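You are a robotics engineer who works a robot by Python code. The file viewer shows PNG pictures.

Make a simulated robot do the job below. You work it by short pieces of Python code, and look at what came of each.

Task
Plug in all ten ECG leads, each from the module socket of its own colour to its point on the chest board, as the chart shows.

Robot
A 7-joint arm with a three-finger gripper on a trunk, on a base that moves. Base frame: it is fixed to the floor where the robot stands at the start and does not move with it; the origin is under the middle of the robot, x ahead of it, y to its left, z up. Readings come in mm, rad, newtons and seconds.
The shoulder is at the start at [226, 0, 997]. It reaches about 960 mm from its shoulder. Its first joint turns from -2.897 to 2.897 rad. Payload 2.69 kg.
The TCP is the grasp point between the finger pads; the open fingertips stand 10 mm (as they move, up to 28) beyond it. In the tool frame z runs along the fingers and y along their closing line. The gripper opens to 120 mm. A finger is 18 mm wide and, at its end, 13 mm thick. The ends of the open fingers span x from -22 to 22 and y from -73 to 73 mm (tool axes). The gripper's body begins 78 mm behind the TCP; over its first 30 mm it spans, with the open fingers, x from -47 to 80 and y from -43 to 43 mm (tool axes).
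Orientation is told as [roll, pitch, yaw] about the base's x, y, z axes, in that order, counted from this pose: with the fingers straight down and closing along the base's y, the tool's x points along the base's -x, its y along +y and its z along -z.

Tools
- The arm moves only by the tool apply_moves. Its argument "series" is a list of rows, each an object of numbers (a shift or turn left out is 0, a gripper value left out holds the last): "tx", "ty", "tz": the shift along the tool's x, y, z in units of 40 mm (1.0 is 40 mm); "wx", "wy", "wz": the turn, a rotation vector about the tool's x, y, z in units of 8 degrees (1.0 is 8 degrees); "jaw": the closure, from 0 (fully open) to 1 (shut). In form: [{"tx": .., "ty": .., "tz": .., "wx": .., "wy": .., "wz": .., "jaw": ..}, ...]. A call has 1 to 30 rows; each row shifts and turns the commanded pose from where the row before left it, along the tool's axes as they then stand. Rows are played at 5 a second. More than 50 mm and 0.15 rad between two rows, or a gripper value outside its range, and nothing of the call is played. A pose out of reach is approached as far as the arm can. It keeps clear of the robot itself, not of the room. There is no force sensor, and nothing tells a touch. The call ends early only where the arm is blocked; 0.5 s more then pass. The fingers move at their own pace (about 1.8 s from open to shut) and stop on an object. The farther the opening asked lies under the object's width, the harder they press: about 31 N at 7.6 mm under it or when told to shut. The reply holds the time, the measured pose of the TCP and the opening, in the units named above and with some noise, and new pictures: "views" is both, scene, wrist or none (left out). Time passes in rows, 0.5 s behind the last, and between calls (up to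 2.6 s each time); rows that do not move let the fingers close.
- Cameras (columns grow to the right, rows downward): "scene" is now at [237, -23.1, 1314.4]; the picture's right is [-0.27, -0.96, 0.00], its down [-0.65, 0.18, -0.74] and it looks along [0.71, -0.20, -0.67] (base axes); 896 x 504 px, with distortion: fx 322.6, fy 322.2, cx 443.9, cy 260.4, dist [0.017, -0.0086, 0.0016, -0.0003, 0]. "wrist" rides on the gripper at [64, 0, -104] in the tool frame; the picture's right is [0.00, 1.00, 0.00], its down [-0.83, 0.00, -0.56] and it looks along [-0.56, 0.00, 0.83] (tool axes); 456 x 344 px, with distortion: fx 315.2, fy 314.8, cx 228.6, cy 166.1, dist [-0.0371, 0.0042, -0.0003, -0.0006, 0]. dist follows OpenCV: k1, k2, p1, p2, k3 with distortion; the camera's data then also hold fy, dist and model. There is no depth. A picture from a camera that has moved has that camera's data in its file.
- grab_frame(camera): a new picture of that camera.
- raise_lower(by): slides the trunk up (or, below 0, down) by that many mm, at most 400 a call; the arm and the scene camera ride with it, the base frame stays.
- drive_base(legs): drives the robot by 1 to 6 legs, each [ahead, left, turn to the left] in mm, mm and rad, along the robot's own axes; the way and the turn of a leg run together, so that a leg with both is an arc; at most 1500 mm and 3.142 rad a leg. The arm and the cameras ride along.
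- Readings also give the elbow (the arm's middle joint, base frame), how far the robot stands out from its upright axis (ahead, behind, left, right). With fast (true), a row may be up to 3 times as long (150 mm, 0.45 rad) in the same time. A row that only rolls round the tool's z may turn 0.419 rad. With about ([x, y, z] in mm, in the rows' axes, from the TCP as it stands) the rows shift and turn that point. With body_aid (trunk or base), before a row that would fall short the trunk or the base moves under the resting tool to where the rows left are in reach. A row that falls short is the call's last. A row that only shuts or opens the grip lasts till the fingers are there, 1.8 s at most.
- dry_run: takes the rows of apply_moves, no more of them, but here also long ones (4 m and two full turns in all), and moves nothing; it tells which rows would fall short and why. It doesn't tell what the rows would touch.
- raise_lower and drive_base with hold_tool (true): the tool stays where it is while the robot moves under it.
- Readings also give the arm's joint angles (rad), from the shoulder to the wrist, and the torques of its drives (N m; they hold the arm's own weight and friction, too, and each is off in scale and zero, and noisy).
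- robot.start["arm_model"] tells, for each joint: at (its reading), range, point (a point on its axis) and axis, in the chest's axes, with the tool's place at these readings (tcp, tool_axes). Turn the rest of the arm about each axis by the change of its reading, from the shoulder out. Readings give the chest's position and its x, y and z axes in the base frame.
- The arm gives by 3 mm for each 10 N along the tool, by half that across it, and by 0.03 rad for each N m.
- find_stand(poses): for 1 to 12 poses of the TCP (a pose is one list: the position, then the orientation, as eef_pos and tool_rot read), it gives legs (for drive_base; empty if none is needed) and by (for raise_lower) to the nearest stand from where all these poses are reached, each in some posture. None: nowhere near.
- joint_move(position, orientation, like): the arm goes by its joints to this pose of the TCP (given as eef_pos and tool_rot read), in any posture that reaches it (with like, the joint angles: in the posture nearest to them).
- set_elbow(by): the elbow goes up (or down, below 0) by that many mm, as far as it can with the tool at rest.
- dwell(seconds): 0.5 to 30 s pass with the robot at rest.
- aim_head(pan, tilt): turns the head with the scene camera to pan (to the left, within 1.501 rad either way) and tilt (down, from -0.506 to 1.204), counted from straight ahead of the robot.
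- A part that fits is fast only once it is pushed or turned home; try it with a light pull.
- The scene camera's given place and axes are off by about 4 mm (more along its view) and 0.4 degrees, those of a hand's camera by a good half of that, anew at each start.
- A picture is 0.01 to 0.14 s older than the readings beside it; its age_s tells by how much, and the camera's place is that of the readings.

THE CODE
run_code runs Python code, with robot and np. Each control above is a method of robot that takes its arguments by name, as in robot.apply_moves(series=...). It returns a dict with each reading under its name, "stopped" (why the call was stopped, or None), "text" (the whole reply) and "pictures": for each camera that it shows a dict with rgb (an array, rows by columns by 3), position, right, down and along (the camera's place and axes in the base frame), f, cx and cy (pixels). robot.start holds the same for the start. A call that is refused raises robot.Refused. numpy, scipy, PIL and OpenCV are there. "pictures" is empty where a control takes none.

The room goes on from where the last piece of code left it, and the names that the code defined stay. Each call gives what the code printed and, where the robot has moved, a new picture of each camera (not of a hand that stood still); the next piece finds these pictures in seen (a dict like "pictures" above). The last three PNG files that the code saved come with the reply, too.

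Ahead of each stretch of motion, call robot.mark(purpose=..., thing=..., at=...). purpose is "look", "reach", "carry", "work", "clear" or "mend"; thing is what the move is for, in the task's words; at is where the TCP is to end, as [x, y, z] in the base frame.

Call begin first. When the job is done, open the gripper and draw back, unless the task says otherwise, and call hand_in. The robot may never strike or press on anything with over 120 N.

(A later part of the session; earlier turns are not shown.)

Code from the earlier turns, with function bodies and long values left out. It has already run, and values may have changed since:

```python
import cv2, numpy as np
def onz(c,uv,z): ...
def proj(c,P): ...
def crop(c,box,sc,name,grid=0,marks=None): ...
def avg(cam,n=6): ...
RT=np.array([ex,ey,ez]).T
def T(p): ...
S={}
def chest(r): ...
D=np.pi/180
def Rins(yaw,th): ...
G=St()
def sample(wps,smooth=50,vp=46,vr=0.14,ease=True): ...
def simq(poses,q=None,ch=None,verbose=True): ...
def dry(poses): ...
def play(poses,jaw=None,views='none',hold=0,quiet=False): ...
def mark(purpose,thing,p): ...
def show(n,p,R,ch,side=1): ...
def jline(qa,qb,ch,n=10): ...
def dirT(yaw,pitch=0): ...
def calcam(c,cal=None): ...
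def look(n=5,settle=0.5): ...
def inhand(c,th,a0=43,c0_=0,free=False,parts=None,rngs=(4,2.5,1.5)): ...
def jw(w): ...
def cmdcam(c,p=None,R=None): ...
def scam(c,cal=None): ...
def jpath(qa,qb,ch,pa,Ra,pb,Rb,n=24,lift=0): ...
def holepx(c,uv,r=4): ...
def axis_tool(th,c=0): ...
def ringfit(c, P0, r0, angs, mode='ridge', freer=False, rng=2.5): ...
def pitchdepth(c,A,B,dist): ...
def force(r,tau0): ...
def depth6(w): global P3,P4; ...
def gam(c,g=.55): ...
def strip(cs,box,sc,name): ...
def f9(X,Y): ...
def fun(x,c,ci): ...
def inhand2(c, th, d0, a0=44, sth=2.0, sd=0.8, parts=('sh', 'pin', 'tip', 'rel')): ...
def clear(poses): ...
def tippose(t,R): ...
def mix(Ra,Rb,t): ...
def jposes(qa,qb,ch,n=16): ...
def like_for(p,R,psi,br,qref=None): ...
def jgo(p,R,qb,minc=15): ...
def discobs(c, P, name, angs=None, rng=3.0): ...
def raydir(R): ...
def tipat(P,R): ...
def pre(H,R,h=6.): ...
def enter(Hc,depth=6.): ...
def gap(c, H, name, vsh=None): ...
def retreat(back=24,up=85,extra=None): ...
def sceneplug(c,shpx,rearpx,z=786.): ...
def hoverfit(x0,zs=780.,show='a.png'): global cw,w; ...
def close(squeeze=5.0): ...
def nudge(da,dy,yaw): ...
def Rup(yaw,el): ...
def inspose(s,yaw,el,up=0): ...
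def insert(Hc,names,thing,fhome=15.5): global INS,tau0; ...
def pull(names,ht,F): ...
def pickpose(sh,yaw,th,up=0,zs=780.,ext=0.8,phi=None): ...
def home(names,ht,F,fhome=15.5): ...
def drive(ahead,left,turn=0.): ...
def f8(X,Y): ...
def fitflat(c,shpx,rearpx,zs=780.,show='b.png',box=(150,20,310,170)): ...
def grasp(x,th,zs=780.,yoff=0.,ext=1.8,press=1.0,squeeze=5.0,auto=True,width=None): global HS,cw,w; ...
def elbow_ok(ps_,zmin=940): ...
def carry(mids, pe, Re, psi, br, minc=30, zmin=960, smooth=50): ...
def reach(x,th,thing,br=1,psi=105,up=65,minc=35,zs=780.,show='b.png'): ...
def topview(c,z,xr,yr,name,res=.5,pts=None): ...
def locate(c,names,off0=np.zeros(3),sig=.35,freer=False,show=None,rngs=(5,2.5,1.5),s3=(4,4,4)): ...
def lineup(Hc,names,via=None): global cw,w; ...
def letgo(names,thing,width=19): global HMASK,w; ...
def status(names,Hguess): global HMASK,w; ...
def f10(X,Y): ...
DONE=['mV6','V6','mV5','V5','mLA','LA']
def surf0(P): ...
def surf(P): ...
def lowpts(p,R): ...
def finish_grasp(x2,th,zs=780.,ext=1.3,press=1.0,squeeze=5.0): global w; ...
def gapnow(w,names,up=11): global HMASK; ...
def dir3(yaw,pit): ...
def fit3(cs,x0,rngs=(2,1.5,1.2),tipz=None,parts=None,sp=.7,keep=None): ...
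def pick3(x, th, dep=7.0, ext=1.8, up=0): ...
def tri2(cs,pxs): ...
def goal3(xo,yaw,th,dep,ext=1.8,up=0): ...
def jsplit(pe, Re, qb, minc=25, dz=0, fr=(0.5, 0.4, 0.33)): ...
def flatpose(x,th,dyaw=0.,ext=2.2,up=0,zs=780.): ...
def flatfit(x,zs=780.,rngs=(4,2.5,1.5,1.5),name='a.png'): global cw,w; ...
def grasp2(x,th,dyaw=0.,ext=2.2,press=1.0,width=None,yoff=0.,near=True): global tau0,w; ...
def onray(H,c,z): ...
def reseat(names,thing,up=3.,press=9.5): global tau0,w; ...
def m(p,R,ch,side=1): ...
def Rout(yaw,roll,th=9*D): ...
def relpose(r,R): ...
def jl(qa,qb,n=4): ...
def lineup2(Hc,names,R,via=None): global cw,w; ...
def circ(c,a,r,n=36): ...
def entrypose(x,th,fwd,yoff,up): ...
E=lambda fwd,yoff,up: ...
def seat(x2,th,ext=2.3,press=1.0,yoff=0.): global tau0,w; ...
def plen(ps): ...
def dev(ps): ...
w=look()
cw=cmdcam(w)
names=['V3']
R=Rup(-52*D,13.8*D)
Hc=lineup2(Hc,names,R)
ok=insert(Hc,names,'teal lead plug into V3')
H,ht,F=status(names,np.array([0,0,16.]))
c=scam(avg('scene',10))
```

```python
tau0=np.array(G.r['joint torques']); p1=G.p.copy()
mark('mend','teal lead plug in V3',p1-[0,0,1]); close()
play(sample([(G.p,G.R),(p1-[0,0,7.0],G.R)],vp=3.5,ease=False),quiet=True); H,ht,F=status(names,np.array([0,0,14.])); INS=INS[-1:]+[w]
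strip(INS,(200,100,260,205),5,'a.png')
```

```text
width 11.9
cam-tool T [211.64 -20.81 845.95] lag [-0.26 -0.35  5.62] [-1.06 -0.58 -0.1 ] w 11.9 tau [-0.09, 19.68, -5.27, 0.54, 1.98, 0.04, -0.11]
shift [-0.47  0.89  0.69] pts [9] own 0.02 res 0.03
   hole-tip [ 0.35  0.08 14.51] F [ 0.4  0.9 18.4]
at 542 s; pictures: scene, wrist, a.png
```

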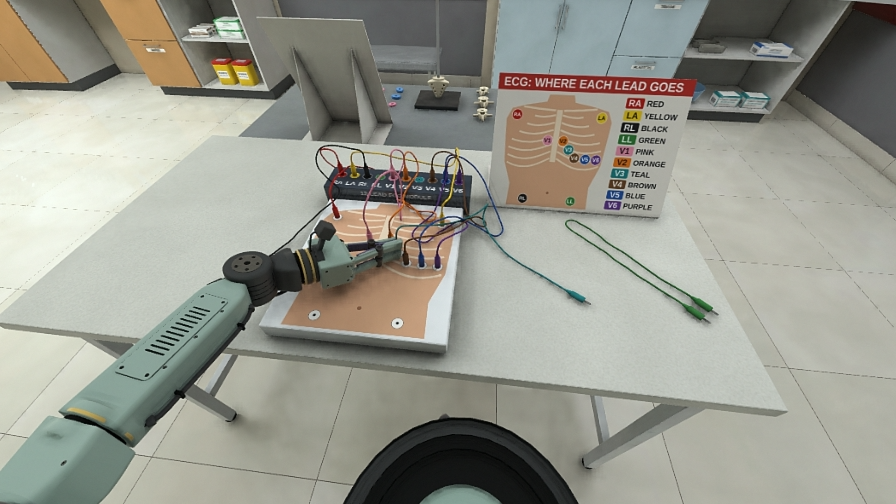

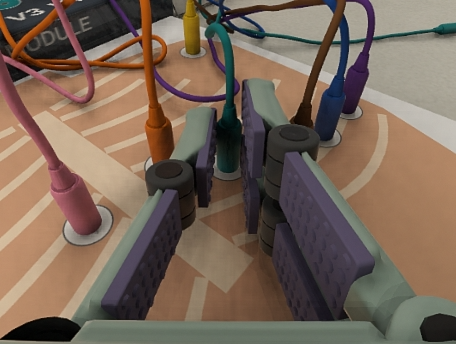

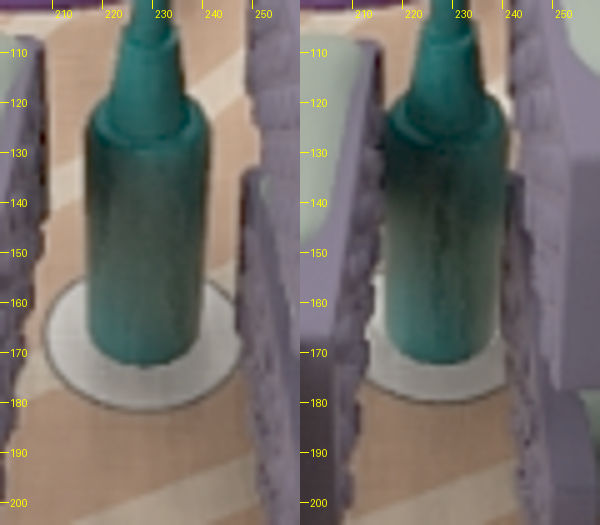

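```python
play([(G.p+[0,0,3.6],G.R),(G.p+[0,0,5.9],G.R)],quiet=True); H,ht,F=status(names,ht); INS.append(w)
letgo(names,'teal lead plug in V3',width=17.5)
strip(INS,(200,100,260,205),5,'a.png')
c=scam(avg('scene',10)); xt=sceneplug(c,(583.7,299.8),(571,292.3))
ch=chest(G.r)
pp,Rp=flatpose(xt,10.5*D,ext=3.5,up=45); show('pick',pp,Rp,ch)
pe,Re=inspose(S['mV3'],-3*D,13.8*D,55); show('mV3',pe,Re,ch); print(G.r['joint angles'])
```

```text
cam-tool T [211.51 -19.8  846.3 ] lag [-0.39  0.66  0.07] [-0.29  0.1  -0.05] w 11.9 tau [-0.14, 19.52, -13.2, 0.99, -1.6, -0.12, -0.03]
shift [-0.97  2.41  0.94] pts [9] own 0.01 res 0.03
   hole-tip [ 0.48 -0.   14.82] F [-0.7  0.   0. ]
cam-tool T [211.51 -20.46 845.86] lag [-0.4  -0.   -0.37] [-0.28  0.13 -0.03] w 18.1 tau [-0.15, 20.36, -13.16, 1.09, -1.64, 0.04, -0.05]
shift [-0.43  0.84 -0.76] pts [35] own 0.01 res 0.08
gap 0.65
plug [ 171.4 -412.2] yaw -123.4 res 0.16
pick        psi 90 [-0.67  1.69  1.39  1.98  1.3   1.52 -2.32] m 0.48 ez 1040 | psi 90 [-0.67  1.69  1.39  1.98 -1.84 -1.52  0.82] m 0.48 ez 1040 |
mV3         psi 75 [-1.34  1.36  1.42  1.97  2.59  0.71 -0.9 ] m 0.27 ez 922 | psi 95 [-1.35  1.65  1.61  1.97 -0.4  -0.58  1.81] m 0.52 ez 1019 |
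[-1.843, 1.532, 1.78, 1.923, 0.269, 0.796, 1.58]
at 544 s; pictures: scene, wrist, a.png
```

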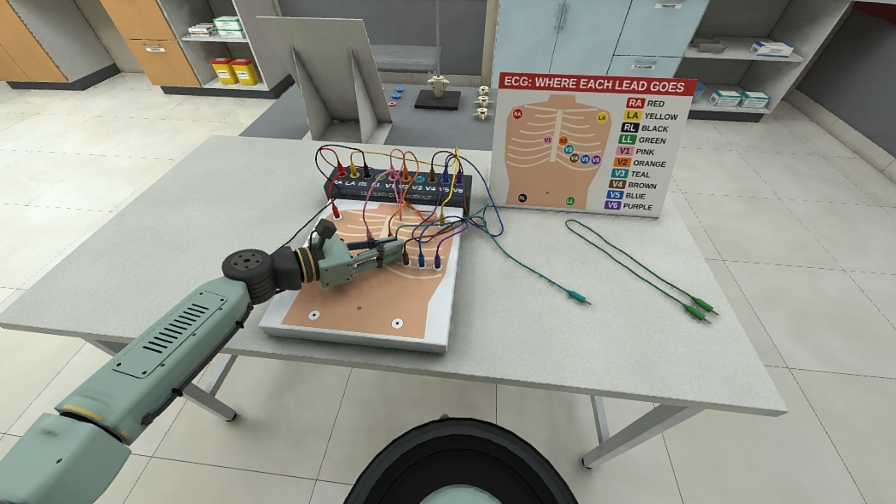

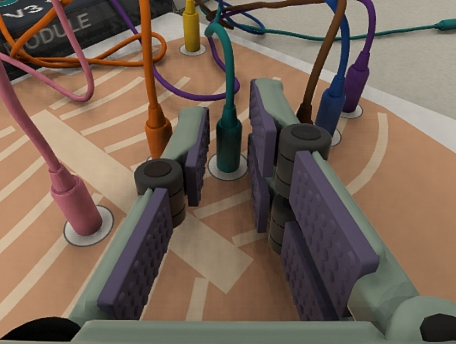

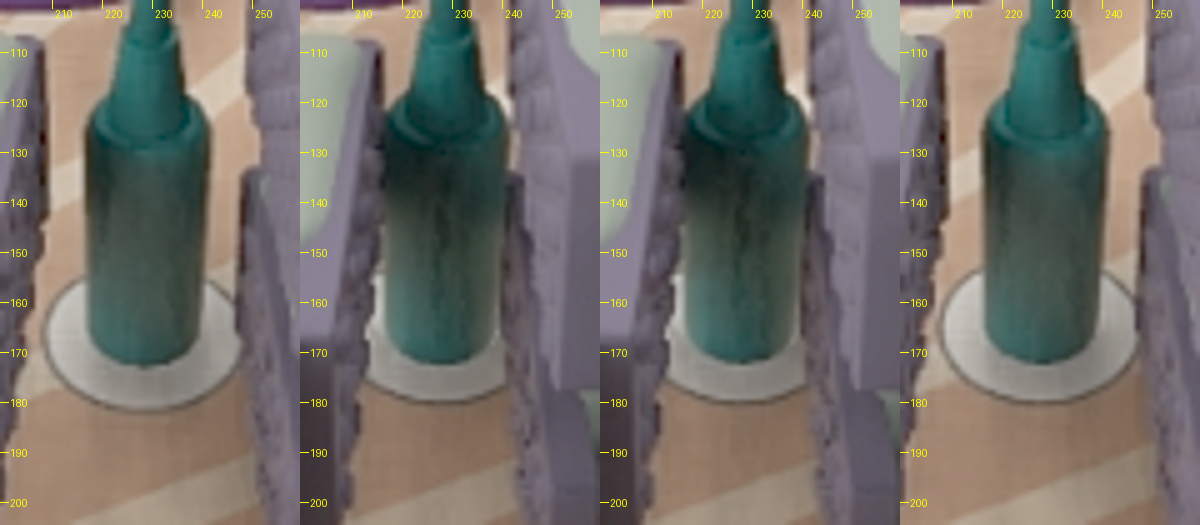

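```python
TH=10.5*D
pp,Rp=flatpose(xt,TH,ext=3.5,up=45); qb=like_for(pp,Rp,92,-1)
p1=G.p-24*G.R[:,2]+[0,0,4]; p2=G.p-50*G.R[:,2]+[0,0,95]
ps_=sample([(G.p,G.R),(p1,G.R),(p2,G.R)],smooth=20,vp=32); q=simq(ps_)
jline(q,qb,ch,10); print(dev(jposes(q,qb,ch)))
for tm,yaw,el in (([260,-260,960],0,35),([220,-300,930],15,50),([260,-200,990],-10,20)):
    pm,Rm=tippose(tm,Rins(yaw*D,el*D)); qm=like_for(pm,Rm,100,-1); print(tm,qm)
    if qm is not None: jline(q,qm,ch,6); print(dev(jposes(q,qm,ch)))
```

```text
ok 5 q [-1.943  1.664  1.593  1.907  0.179  0.949  1.444] psi 95 min margin 0.5 min elbow z 974
0.0 [199.  -4. 946.] [ 0.6  -0.77 -0.24] [ 0.16 -0.18  0.97] wrist [  41.  198. 1009.]
0.1 [271. -31. 999.] [ 0.69 -0.72 -0.07] [0.16 0.06 0.98] wrist [  89.  158. 1017.]
0.2 [ 334.  -56. 1035.] [ 0.77 -0.64  0.04] [0.21 0.3  0.93] wrist [ 132.  113. 1025.]
0.3 [ 387.  -82. 1049.] [ 0.84 -0.55  0.06] [0.28 0.52 0.81] wrist [ 167.   62. 1033.]
0.4 [ 428. -115. 1039.] [ 0.88 -0.47 -0.01] [0.36 0.68 0.63] wrist [ 195.    8. 1041.]
0.5 [ 452. -160. 1009.] [ 0.9  -0.42 -0.15] [0.44 0.79 0.43] wrist [ 216.  -50. 1049.]
0.6 [ 450. -215.  963.] [ 0.84 -0.4  -0.35] [0.5  0.84 0.22] wrist [ 228. -109. 1057.]
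0.7 [ 420. -276.  913.] [ 0.71 -0.41 -0.57] [0.52 0.85 0.04] wrist [ 233. -169. 1064.]
0.8 [ 361. -332.  868.] [ 0.5  -0.39 -0.77] [ 0.52  0.85 -0.1 ] wrist [ 229. -229. 1072.]
0.9 [ 278. -373.  838.] [ 0.23 -0.33 -0.92] [ 0.52  0.84 -0.17] wrist [ 218. -287. 1080.]
1.0 [ 185. -391.  828.] [-0.05 -0.19 -0.98] [ 0.55  0.81 -0.18] wrist [ 199. -343. 1087.]
(np.float64(261.3425555500202), np.float64(0.0))
[260, -260, 960] [-1.091  1.888  1.163  2.399 -1.133 -1.433  1.699]
0.0 [199.  -4. 946.] [ 0.6  -0.77 -0.24] [ 0.16 -0.18  0.97] wrist [  41.  198. 1009.]
0.17 [ 287.  -55. 1027.] [ 0.73 -0.68 -0.06] [ 0.05 -0.04  1.  ] wrist [  94.  123. 1043.]
0.33 [ 345. -104. 1081.] [ 0.83 -0.55  0.03] [0.02 0.09 1.  ] wrist [ 126.   41. 1073.]
0.5 [ 377. -153. 1097.] [ 0.91 -0.42 -0.  ] [0.09 0.18 0.98] wrist [ 137.  -44. 1098.]
0.67 [ 377. -202. 1077.] [ 0.94 -0.29 -0.16] [0.22 0.21 0.95] wrist [ 129. -125. 1118.]
0.83 [ 343. -243. 1035.] [ 0.91 -0.17 -0.38] [0.4  0.14 0.91] wrist [ 103. -199. 1134.]
1.0 [ 277. -261.  993.] [ 0.82  0.   -0.57] [ 0.57 -0.    0.82] wrist [  62. -261. 1144.]
(np.float64(161.40419903912388), np.float64(0.0))
[220, -300, 930] [-0.799  1.91   1.204  2.254 -1.371 -1.756  1.43 ]
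0.0 [199.  -4. 946.] [ 0.6  -0.77 -0.24] [ 0.16 -0.18  0.97] wrist [  41.  198. 1009.]
0.17 [ 308.  -57. 1032.] [ 0.75 -0.66 -0.04] [0.08 0.03 1.  ] wrist [ 110.  116. 1042.]
0.33 [ 382. -110. 1079.] [ 0.87 -0.5   0.03] [0.11 0.24 0.97] wrist [ 154.   22. 1073.]
0.5 [ 419. -169. 1077.] [ 0.93 -0.35 -0.09] [0.22 0.38 0.9 ] wrist [ 173.  -77. 1100.]
0.67 [ 407. -232. 1036.] [ 0.92 -0.22 -0.33] [0.39 0.43 0.81] wrist [ 165. -175. 1123.]
0.83 [ 343. -281.  985.] [ 0.8  -0.06 -0.6 ] [0.58 0.37 0.73] wrist [ 133. -264. 1143.]
1.0 [ 245. -294.  957.] [ 0.62  0.17 -0.77] [0.74 0.2  0.64] wrist [  81. -338. 1159.]
(np.float64(213.50583692086943), np.float64(0.0))
[260, -200, 990] None
at 544 s; pictures: none, as the robot has not moved
```

```python
def midsearch(q,pp,Rp,cands,br=-1,psis=(90,100,110),via=None,k=10):
    out=[]
    for tm,yaw,el in cands:
        pm,Rm=tippose(tm,Rins(yaw*D,el*D))
        ps2=sample([(pm,Rm)]+(via or [])+[(pp,Rp)])
        for psi in psis:
            qm=like_for(pm,Rm,psi,br)
            if qm is None: continue
            jp=jposes(q,qm,ch); 
            P=np.array([T(p+28*R[:,2]) for p,R in jp])
            out.append((round(plen(jp)+plen(ps2)),tm,yaw,el,psi,np.round(dev(jp)),P.max(0).round(),P[3:,2].min().round(),qm.round(2)))
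    out.sort(key=lambda x:x[0])
    for o in out[:k]: print(*o)
midsearch(q,pp,Rp,[(tm,yaw,el) for tm in ([260,-260,940],[290,-230,950],[300,-180,960],[260,-300,920]) for yaw in (-30,-15,0) for el in (20,35,50)],k=14)
```

```text
545 [260, -300, 920] -30 20 110 [80.  0.] [ 303.   -4. 1012.] 956.0 [-1.39  1.96  1.48  2.54 -0.53 -0.59  1.61]
551 [260, -260, 940] -30 20 110 [79.  0.] [ 294.   -4. 1035.] 976.0 [-1.54  1.98  1.41  2.52 -0.68 -0.44  1.76]
569 [260, -300, 920] -30 20 100 [95.  0.] [ 311.   -4. 1028.] 956.0 [-1.37  1.79  1.43  2.54 -0.67 -0.69  1.84]
572 [290, -230, 950] -30 20 110 [76.  0.] [ 311.   -4. 1044.] 986.0 [-1.55  1.98  1.44  2.4  -0.83 -0.33  1.94]
580 [260, -260, 940] -30 20 100 [97.  0.] [ 303.   -4. 1052.] 976.0 [-1.51  1.81  1.37  2.52 -0.85 -0.55  2.01]
587 [290, -230, 950] -15 20 110 [82.  0.] [ 328.   -4. 1042.] 986.0 [-1.45  1.98  1.38  2.5  -0.67 -0.77  1.61]
590 [300, -180, 960] -15 20 110 [72.  0.] [ 325.   -4. 1050.] 996.0 [-1.58  1.99  1.38  2.44 -0.74 -0.59  1.73]
591 [260, -300, 920] -30 20 90 [110.   0.] [ 320.   -4. 1042.] 956.0 [-1.34  1.63  1.38  2.54 -0.75 -0.79  2.03]
604 [260, -260, 940] -30 20 90 [112.   0.] [ 313.   -4. 1064.] 976.0 [-1.47  1.65  1.32  2.52 -0.94 -0.68  2.19]
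604 [290, -230, 950] -30 20 100 [96.  0.] [ 322.   -4. 1062.] 986.0 [-1.53  1.82  1.38  2.4  -1.01 -0.46  2.2 ]
609 [290, -230, 950] -15 20 100 [95.  0.] [ 335.   -4. 1054.] 986.0 [-1.41  1.82  1.34  2.5  -0.73 -0.88  1.78]
612 [300, -180, 960] -30 20 110 [89.  0.] [ 320.   -4. 1070.] 996.0 [-1.64  1.99  1.45  2.31 -1.27 -0.2   2.41]
616 [300, -180, 960] -15 20 100 [87.  0.] [ 332.   -4. 1063.] 996.0 [-1.54  1.83  1.34  2.44 -0.83 -0.71  1.92]
623 [300, -180, 960] 0 20 110 [84.  0.] [ 349.   -4. 1051.] 996.0 [-1.41  1.99  1.35  2.49 -0.71 -1.05  1.53]
at 544 s; pictures: none, as the robot has not moved
```

```python
pm,Rm=tippose([290,-300,925],Rins(-25*D,25*D)); qm=like_for(pm,Rm,110,-1); print(qm)
ps2=sample([(pm,Rm),(pp+[0,0,25],mix(Rm,Rp,.9)),(pp,Rp)]); q2=simq(ps2,q=qm); print(clear(ps2),clear(jposes(q,qm,ch)))
jline(q,qm,ch,8)
if q2 is not None and q2[5]<0:
    mark('clear','teal lead plug in V3',p2); play(ps_,quiet=True)
    mark('reach',"teal lead's second plug",flatpose(xt,TH,ext=3.5)[0])
    if jsplit(pm,Rm,qm,20):
        ps2=sample([(G.p,G.R),(pp+[0,0,25],mix(Rm,Rp,.9)),(pp,Rp)])
        if elbow_ok(ps2): play(ps2,jaw=jw(22)); xt=hoverfit(xt)
```

```text
[-1.27   1.98   1.436  2.436 -0.779 -0.709  1.737]
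ok 15 q [-0.692  1.876  1.516  1.98  -1.975 -1.335  0.887] psi 103 min margin 0.06 min elbow z 1102
44.4 71.5
0.0 [199.  -4. 946.] [ 0.6  -0.77 -0.24] [ 0.16 -0.18  0.97] wrist [  41.  198. 1009.]
0.12 [245. -47. 982.] [ 0.65 -0.74 -0.16] [ 0.1  -0.13  0.99] wrist [  74.  149. 1025.]
0.25 [ 282.  -91. 1010.] [ 0.69 -0.71 -0.1 ] [ 0.07 -0.08  0.99] wrist [ 100.   97. 1038.]
0.38 [ 310. -135. 1028.] [ 0.73 -0.67 -0.08] [ 0.07 -0.04  1.  ] wrist [ 116.   43. 1049.]
0.5 [ 328. -177. 1034.] [ 0.77 -0.63 -0.09] [ 0.1  -0.02  0.99] wrist [ 125.  -11. 1057.]
0.62 [ 337. -217. 1029.] [ 0.8  -0.58 -0.13] [ 0.15 -0.02  0.99] wrist [ 126.  -64. 1064.]
0.75 [ 335. -254. 1014.] [ 0.82 -0.53 -0.21] [ 0.22 -0.04  0.97] wrist [ 118. -115. 1069.]
0.88 [ 323. -284.  990.] [ 0.83 -0.46 -0.31] [ 0.3  -0.1   0.95] wrist [ 104. -162. 1071.]
1.0 [ 300. -305.  961.] [ 0.82 -0.38 -0.42] [ 0.38 -0.18  0.91] wrist [  84. -204. 1072.]
t 548.6 T [ 277.6 -295.1  971.3] err [ 0.47 -0.5  -1.05] [ 0.21 -0.07 -0.12] w 18.1 q [-1.265, 1.977, 1.447, 2.433, -0.77, -0.707, 1.738] stopped None
ok 15 q [-0.686  1.846  1.507  1.978 -1.949 -1.354  0.876] psi 101 min margin 0.09 min elbow z 1096
t 552.0 T [ 185.9 -385.4  855.5] err [-0.92  0.83 -0.42] [-0.06  0.12  0.04] w 22.2 q [-0.674, 1.698, 1.41, 1.981, -1.848, -1.497, 0.827] tau [-0.07, 21.07, -12.34, -0.92, 0.06, 0.3, -0.05] elbow [  81.   -6. 1049.]
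cam-tool T [ 184.55 -385.57  855.51] lag [-2.24  0.62 -0.41] [0.   0.06 0.31] w 22.2 tau [0.26, 21.39, -11.77, -0.74, -0.08, 0.16, -0.07]
plug [ 172.57 -414.08] yaw -125.3 res 0.18 moved [ 1.14 -1.85 -0.03]
at 553 s; pictures: scene, wrist, a.png
```

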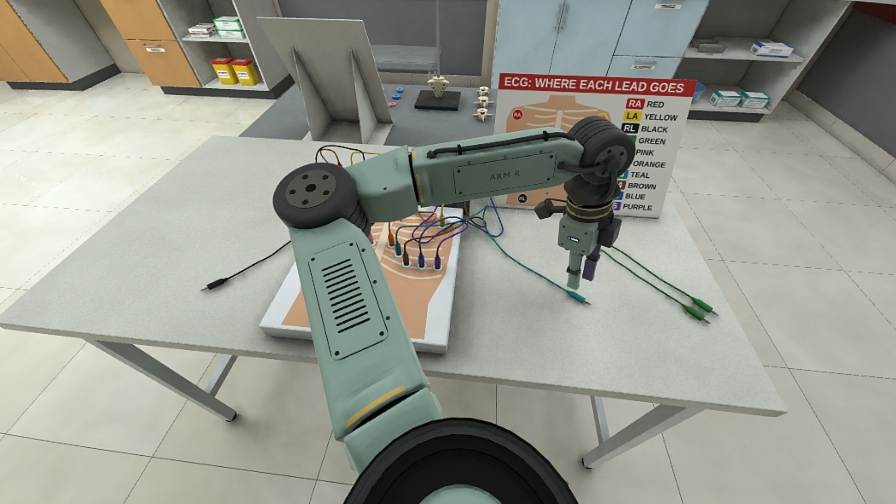

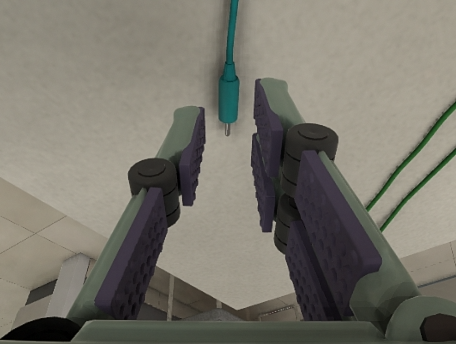

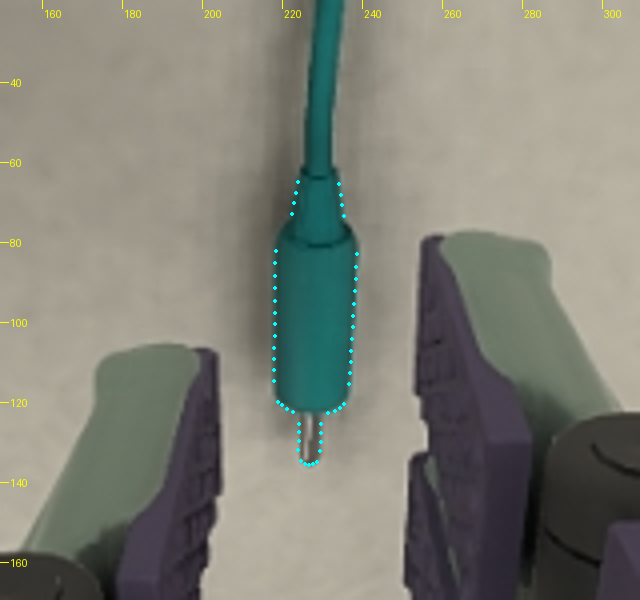

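```python
ok=grasp2(xt,TH,ext=3.1); print(ok)
if ok: HS=inhand2(calcam(avg('wrist',4)),TH,6.1,a0=46.3,sd=.3,sth=.7)
```

```text
cam-tool T [ 188.17 -387.95  818.97] lag [-0.37  0.93  2.06] [-0.04  0.07  0.43] w 22.2 tau [0.11, 21.69, -12.57, -0.52, -0.17, 0.22, -0.12]
fit [ 172.48 -413.16] yaw -125.3 moved [-0.09  0.92  0.  ] res 0.13
cam-tool T [ 188.82 -386.64  811.24] lag [0.37 1.32 1.33] [0.14 0.06 0.41] w 22.2 tau [-0.19, 21.9, -12.46, -0.45, -0.12, 0.21, -0.07]
a 47.87 (corner 43.26) y 0.02 yaw 0.01 pitch,n  res 0.15 sh [-26.127   0.019  30.821]
F [-0.1 -0.2  0. ]
not closed
False
at 555 s; pictures: scene, wrist, a.png
```

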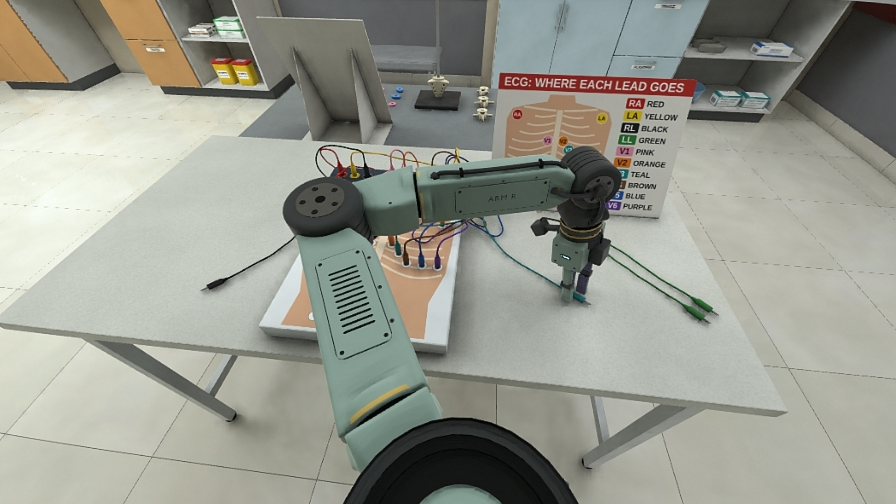

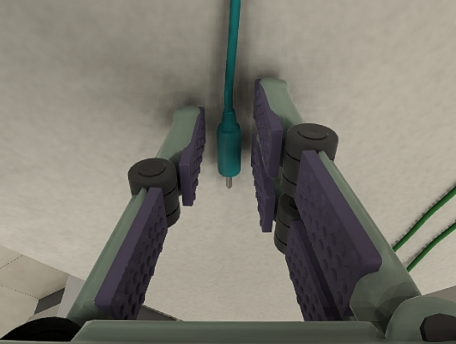

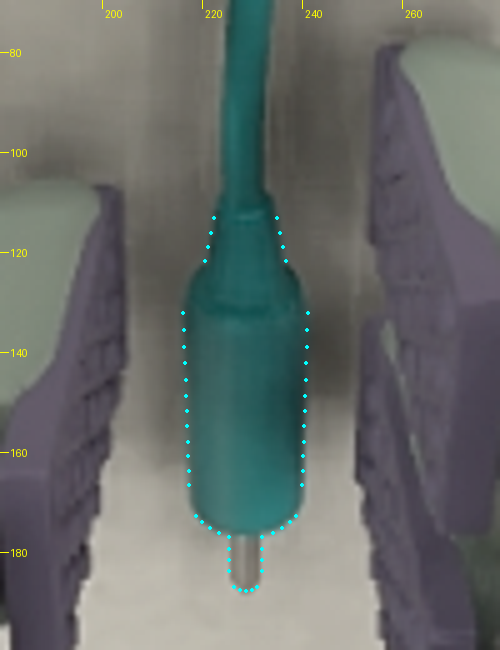

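```python
play([(G.p-[0,0,1.4]+.3*dirT(xt[2]),G.R)],quiet=True); w=look(4)
xx,sh,dd,t=inhand(w,TH,46.8); F=force(G.r,tau0); print('F',F.round(1))
if F[2]>1.2 and .8<xx[0]-44*np.cos(TH)<4.4:
    ok=close(); HS=inhand2(calcam(avg('wrist',4)),TH,6.1,a0=46.8,sd=.3,sth=.7)
```

```text
cam-tool T [ 188.88 -386.64  810.96] lag [0.61 1.56 2.44] [ 0.15 -0.04  0.42] w 22.2 tau [0.04, 20.31, -11.25, -0.58, -0.16, 0.14, -0.06]
a 48.30 (corner 43.26) y 0.04 yaw 0.04 pitch,n  res 0.15 sh [-26.545   0.041  30.898]
F [0.2 0.4 3.3]
at 556 s; pictures: scene, wrist
```

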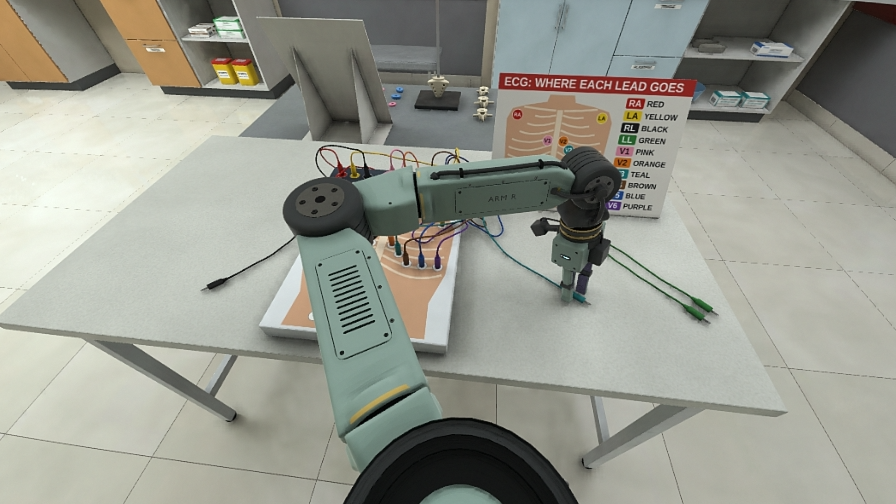

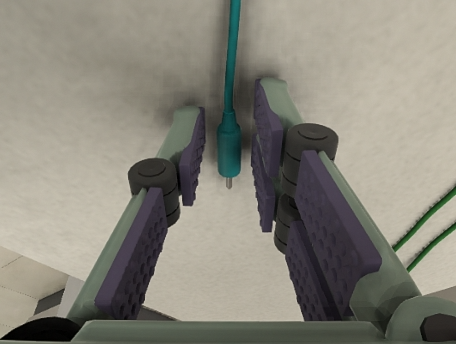

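```python
play([(G.p+1.7*dirT(xt[2])+[0,0,.2],G.R)],quiet=True); w=look(4)
xx,sh,dd,t=inhand(w,TH,46.8); F=force(G.r,tau0); print('F',F.round(1))
if F[2]>1.0 and .8<xx[0]-44*np.cos(TH)<4.4:
    ok=close(); HS=inhand2(calcam(avg('wrist',4)),TH,6.1,a0=46.8,sd=.3,sth=.7)
```

```text
cam-tool T [ 187.44 -387.5   811.  ] lag [0.15 2.08 2.28] [ 0.14 -0.13  0.41] w 22.2 tau [1.08, 20.69, -11.38, 0.15, -0.7, 0.38, -0.08]
a 47.60 (corner 43.26) y 0.23 yaw 0.09 pitch,n  res 0.15 sh [-25.863   0.234  30.772]
F [1.9 1.7 2.7]
width 12.1
a 46.27 (corner 43.34) y -0.06 yaw 0.09 th 9.9 d 5.65 res 0.19 tip [-38.044  -0.04   32.582]
at 558 s; pictures: scene, wrist
```

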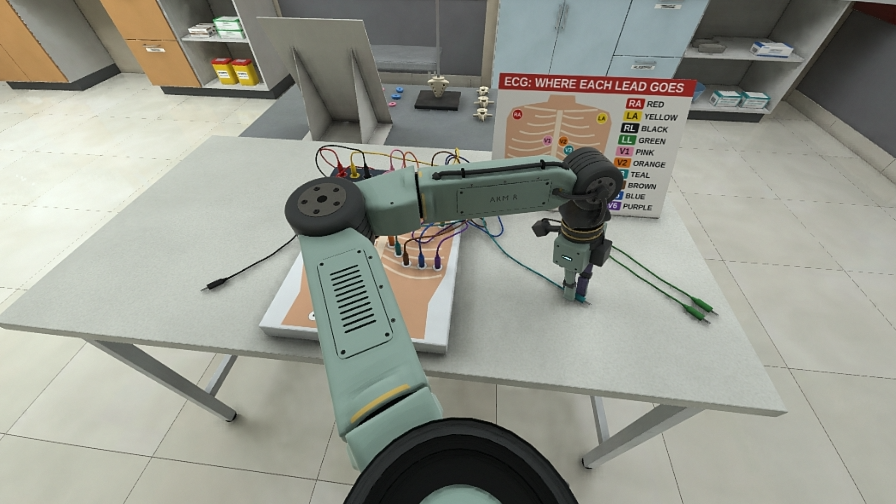

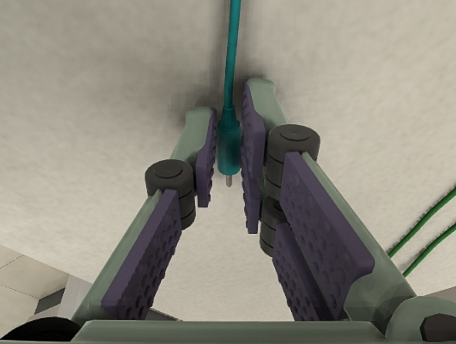

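```python
ch=chest(G.r)
pe,Re=inspose(S['mV3'],4*D,13.8*D,95); show('mV3',pe,Re,ch)
mids=[(G.p+[0,0,75],G.R),tippose([300,-230,965],Rins(8*D,32*D)),tippose([430,-75,975],Rins(4*D,15*D))]
ps_=sample([(G.p,G.R)]+mids+[(pe,Re)]); q=simq(ps_); print(clear(ps_[2:]),dry(ps_))
qb=like_for(pe,Re,100,-1)
ps1=sample([(G.p,G.R)]+mids[:2]); q=simq(ps1); jline(q,qb,ch,8); print(dev(jposes(q,qb,ch)))
p,R=inspose(S['mV3'],4*D,13.8*D,-13); print(clear([(p,R)]),[T(P).round() for P in lowpts(p,R)])
```

```text
mV3         psi 90 [-1.3   1.62  1.49  1.99  2.67  0.81 -1.26] m 0.19 ez 1016 | psi 90 [-1.3   1.62  1.49  1.99 -0.47 -0.81  1.88] m 0.54 ez 1016 |
ok 18 q [-1.304  1.615  1.484  1.992 -0.471 -0.817  1.895] psi 89 min margin 0.19 min elbow z 1013
56.2 every row is in reach
ok 13 q [-1.085  1.96   1.26   2.316 -1.048 -1.42   1.607] psi 105 min margin 0.19 min elbow z 1033
0.0 [ 316. -228. 1000.] [ 0.84  0.12 -0.53] [0.52 0.07 0.85] wrist [  95. -259. 1139.]
0.12 [ 343. -212. 1001.] [ 0.86  0.1  -0.49] [0.49 0.1  0.87] wrist [ 115. -239. 1132.]
0.25 [ 368. -194. 1003.] [ 0.89  0.09 -0.46] [0.45 0.11 0.89] wrist [ 134. -218. 1123.]
0.38 [ 390. -172. 1003.] [ 0.91  0.08 -0.42] [0.4  0.12 0.91] wrist [ 152. -194. 1112.]
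0.5 [ 411. -149. 1001.] [ 0.92  0.08 -0.37] [0.36 0.11 0.92] wrist [ 167. -170. 1100.]
0.62 [ 428. -124.  998.] [ 0.94  0.08 -0.34] [0.33 0.1  0.94] wrist [ 181. -144. 1086.]
0.75 [442. -98. 993.] [ 0.95  0.07 -0.3 ] [0.29 0.08 0.95] wrist [ 192. -118. 1071.]
0.88 [454. -71. 985.] [ 0.96  0.07 -0.27] [0.26 0.05 0.96] wrist [ 201.  -90. 1055.]
1.0 [462. -45. 975.] [ 0.97  0.07 -0.24] [0.24 0.02 0.97] wrist [ 207.  -63. 1037.]
(np.float64(27.806877356113965), np.float64(0.0))
-51.8 [array([467., -44., 888.]), array([457., -45., 845.]), array([457., -45., 830.]), array([400., -49., 856.]), array([340., -53., 848.]), array([308., -56., 856.]), array([362., -52., 974.]), array([265., -59., 865.]), array([207., -63., 869.])]
at 558 s; pictures: scene, wrist
```

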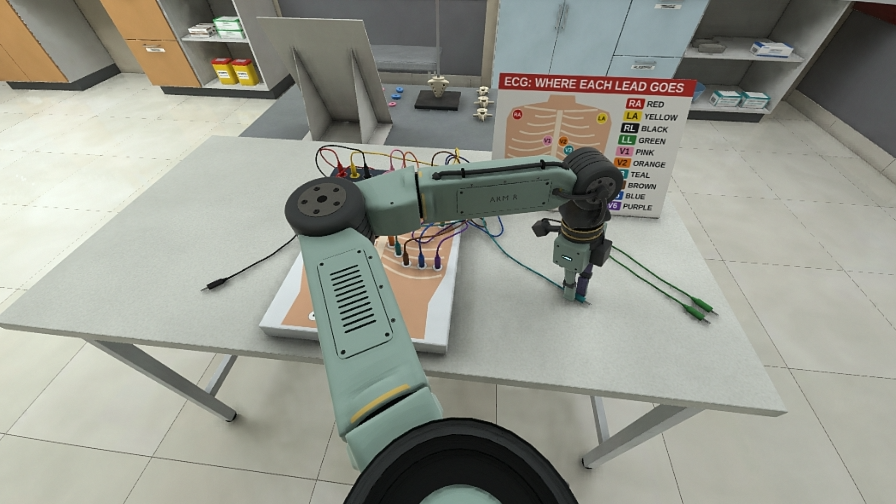

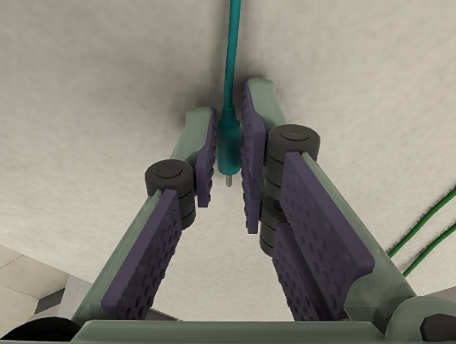

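```python
mark('carry',"teal lead plug to the module's teal socket",inspose(S['mV3'],4*D,13.8*D,0)[0])
ok=carry(mids[:2],pe,Re,102,-1,minc=20); print(ok)
w=look(); HS=inhand2(w,TH,6.1,a0=46.3,sd=.3,sth=.7); cw=cmdcam(w)
crop(gam(w,.8),(0,0,456,344),3,'a.png',grid=20,marks=proj(cw,[S['mV3'],S['mV2'],S['mV4']]))
c=scam(avg('scene',6)); crop(gam(c,.85),(260,100,660,360),3.5,'s.png',grid=20)
```

```text
ok 13 q [-1.085  1.96   1.26   2.316 -1.048 -1.42   1.607] psi 105 min margin 0.19 min elbow z 1033
clear 87.7 56.1 qb [-1.309  1.799  1.603  1.992 -0.421 -0.737  1.658]
t 561.3 T [ 292.6 -233.7 1015.9] err [-0.05 -2.59  1.37] [-0.09  0.24 -0.16] w 12.1 q [-1.051, 1.874, 1.232, 2.314, -1.018, -1.497, 1.653] tau [-0.21, 17.76, -11.64, -2.37, 2.04, 0.02, -0.2] elbow [ -21.   82. 1114.]
t 563.0 T [435.7 -46.7 980.6] err [ 0.75 -0.01 -0.62] [ 0.03 -0.   -0.18] w 12.1 q [-1.311, 1.796, 1.606, 1.991, -0.415, -0.735, 1.656] stopped None
True
cam-tool T [433.67 -45.77 982.49] lag [-1.32  0.9   1.27] [-0.16 -0.04  0.01] w 12.1 tau [0.11, 22.44, -14.13, -1.04, 1.65, 0.08, -0.13]
a 45.87 (corner 43.48) y -0.20 yaw -0.34 th 8.8 d 5.11 res 0.20 tip [-37.649  -0.282  31.869]
at 563 s; pictures: scene, wrist, a.png, s.png
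```

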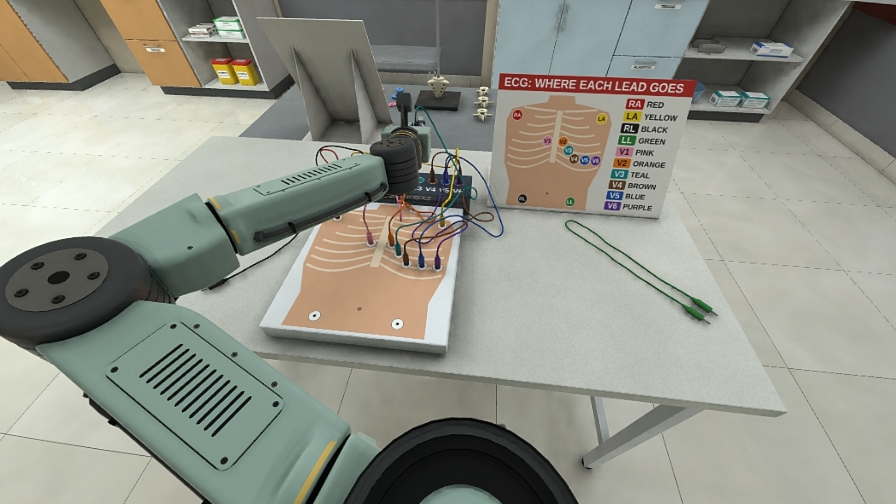

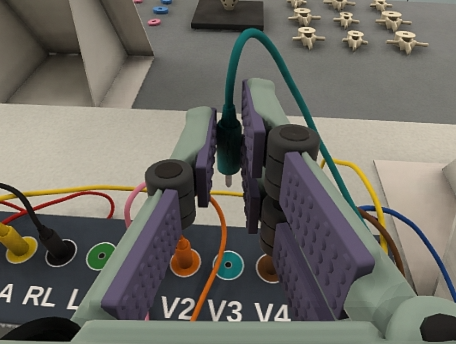

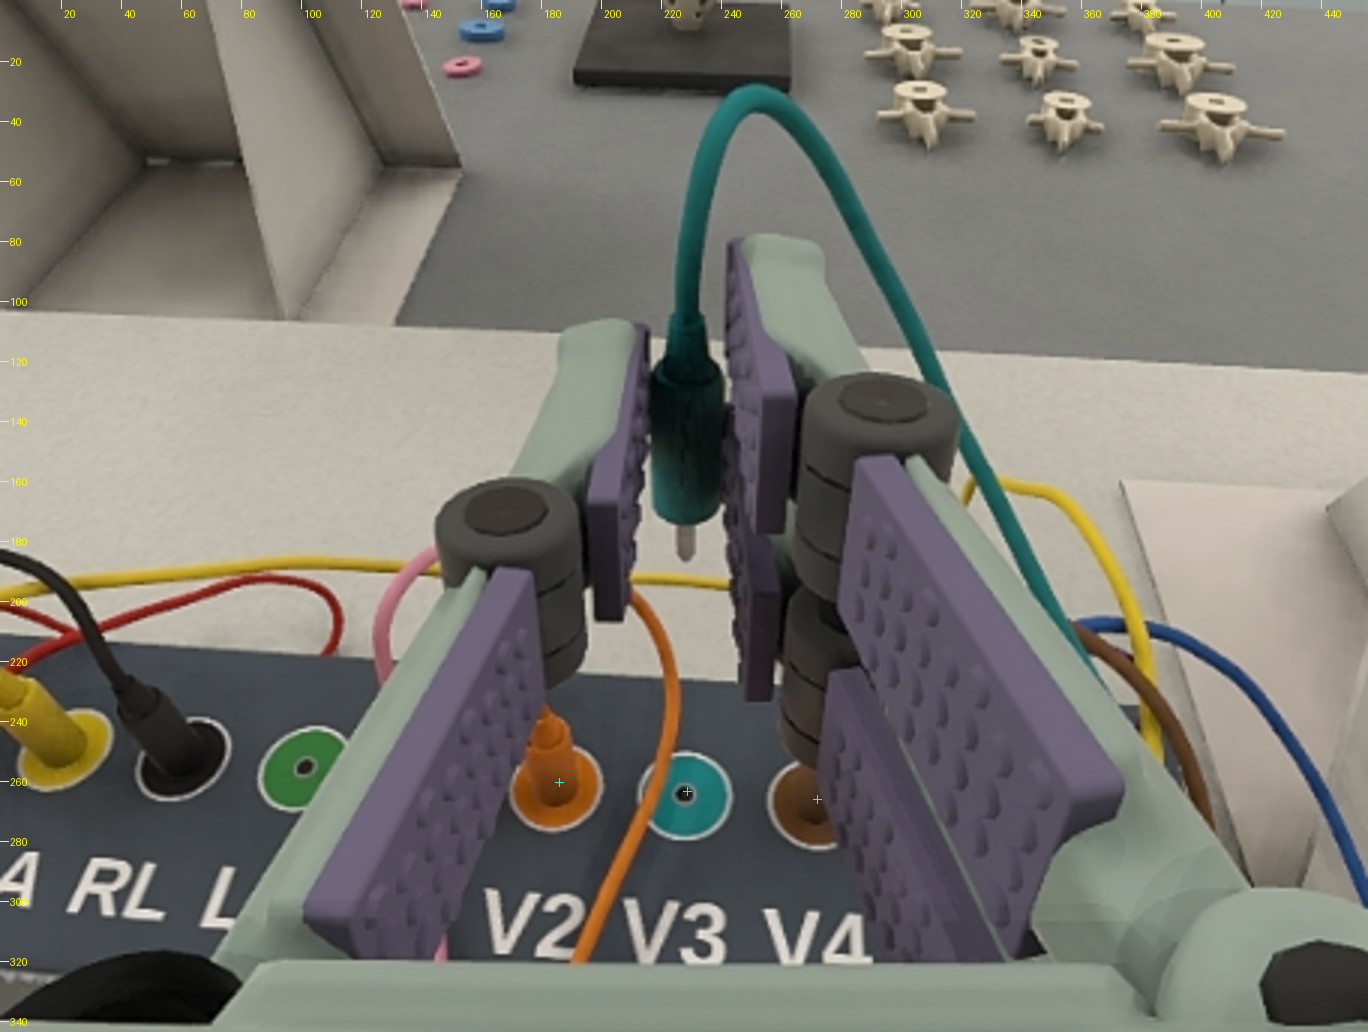

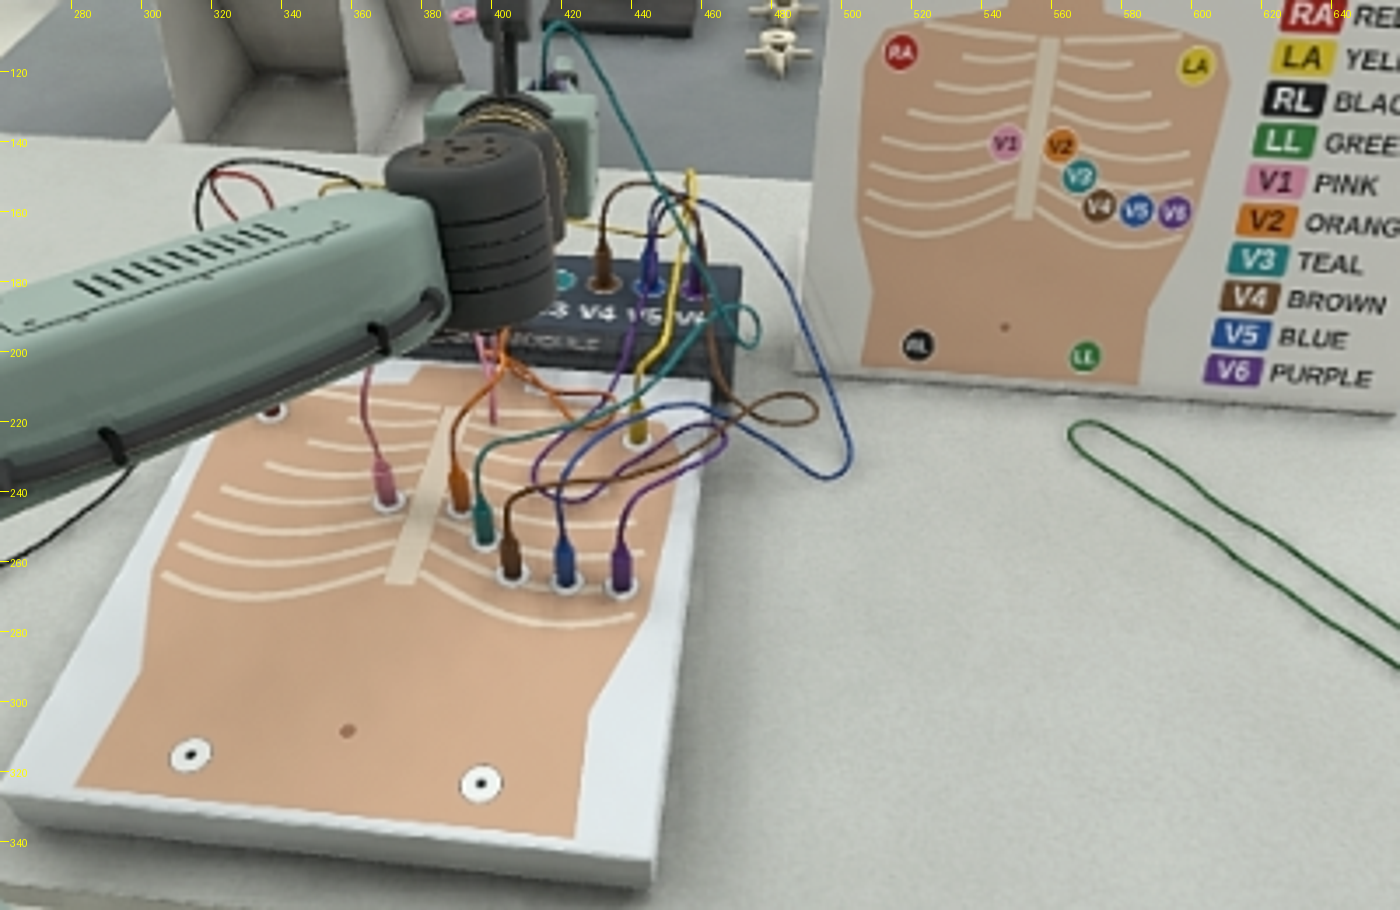

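```python
def rayof(c,px):
    P=onz(c,px,0.); v=P-c['position']; return v/np.linalg.norm(v)
def dens(pl,n=40):
    pl=np.array(pl,float); s=np.r_[0,np.cumsum(np.linalg.norm(np.diff(pl,axis=0),axis=1))]; t=np.linspace(0,s[-1],n); return np.c_[np.interp(t,s,pl[:,0]),np.interp(t,s,pl[:,1])]
def curve3(ca,pa,cb,pb):
    B=[rayof(cb,u) for u in dens(pb,120)]
    for u in pa:
        a=rayof(ca,u); o=[]
        for b in B:
            A=np.array([a,-b]).T; t=np.linalg.lstsq(A,cb['position']-ca['position'],rcond=None)[0]; P=ca['position']+t[0]*a
            o.append((np.linalg.norm(P-cb['position']-t[1]*b),P))
        d=np.array([x[0] for x in o]); idx=[i for i in range(1,len(d)-1) if d[i]<=d[i-1] and d[i]<=d[i+1] and d[i]<4]
        print(u,[(T(o[i][1]).round().tolist(),round(d[i],1)) for i in idx])
curve3(cw,[(210,197),(220,210),(224,230),(222,250),(217,265),(205,292),(193,320)],c,[(405.7,166),(404.9,157.6),(408.6,151.3),(415.1,157.6),(418,167.6),(415.7,176),(408.6,189),(404.3,199)])
Hc,_=locate(cw,['mV3','mLL','mV2'],np.zeros(3),show='b.png',s3=(4,4,2))
```

```text
(210, 197) [([487.0, -29.0, 886.0], np.float64(0.4)), ([555.0, -18.0, 793.0], np.float64(0.3))]
(220, 210) [([503.0, -34.0, 845.0], np.float64(0.5))]
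(224, 230) [([472.0, -41.0, 865.0], np.float64(0.1))]
(222, 250) [([427.0, -44.0, 920.0], np.float64(0.3)), ([458.0, -40.0, 862.0], np.float64(0.3))]
(217, 265) [([413.0, -43.0, 934.0], np.float64(0.1)), ([450.0, -37.0, 854.0], np.float64(0.3))]
(205, 292) [([393.0, -41.0, 953.0], np.float64(0.0)), ([433.0, -30.0, 844.0], np.float64(0.1))]
(193, 320) [([383.0, -38.0, 952.0], np.float64(0.3)), ([417.0, -23.0, 834.0], np.float64(0.3))]
shift [-0.98  0.72 -0.12] pts [44, 26, 33] own 0.2 res 0.06
at 563 s; pictures: b.png
```

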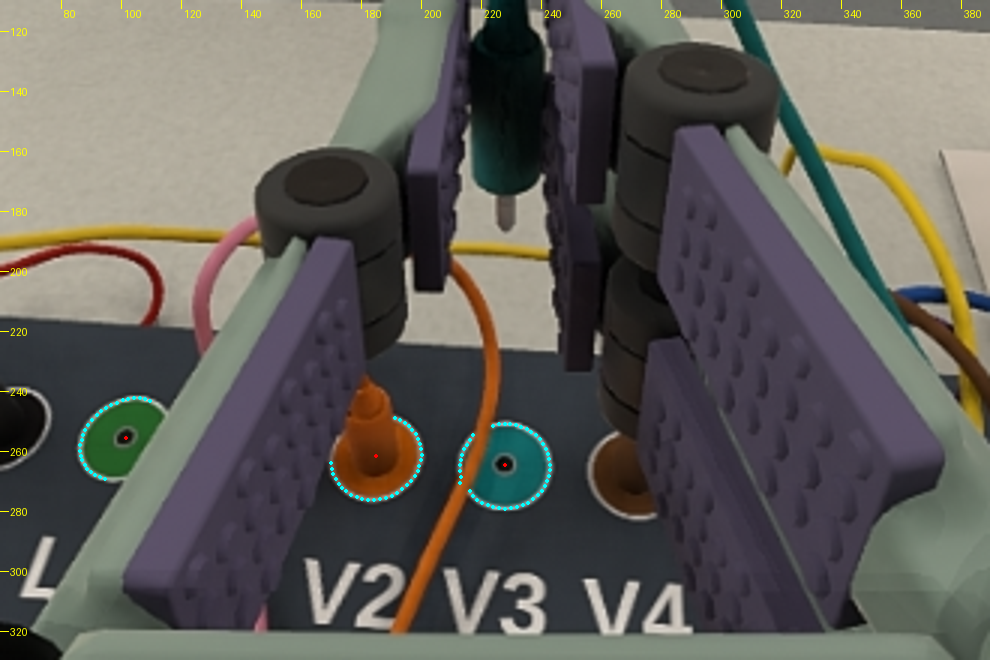

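```python
R=Rup(4*D,13.3*D); tau0=np.array(G.r['joint torques'])
ps_=sample([(G.p,G.R),tipat(Hc+RT@[-11,-5,60],R),tipat(Hc+RT@[-12,-5,16],R)],smooth=15,vp=22)
play(ps_); w=look(); cw=cmdcam(w)
crop(gam(w,.8),(0,0,456,344),3,'a.png',grid=20,marks=proj(cw,[Hc]))
c=scam(avg('scene',6)); crop(gam(c,.85),(280,100,540,300),5,'s.png',grid=20)
```

```text
t 564.9 T [423.  -51.8 900.6] err [ 0.82 -0.78 -0.76] [ 0.03 -0.02  0.28] w 12.1 q [-1.314, 1.606, 1.7, 2.042, -0.169, -0.796, 1.607] tau [0.15, 22.4, -13.88, 0.25, 1.53, 0.07, -0.04] elbow [ -94.  141. 1003.]
cam-tool T [422.74 -52.07 900.64] lag [ 0.6  -1.08 -0.71] [-0.2  -0.05  0.31] w 12.1 tau [0.02, 22.27, -13.5, 0.26, 1.7, 0.07, -0.12]
at 566 s; pictures: scene, wrist, a.png, s.png
```

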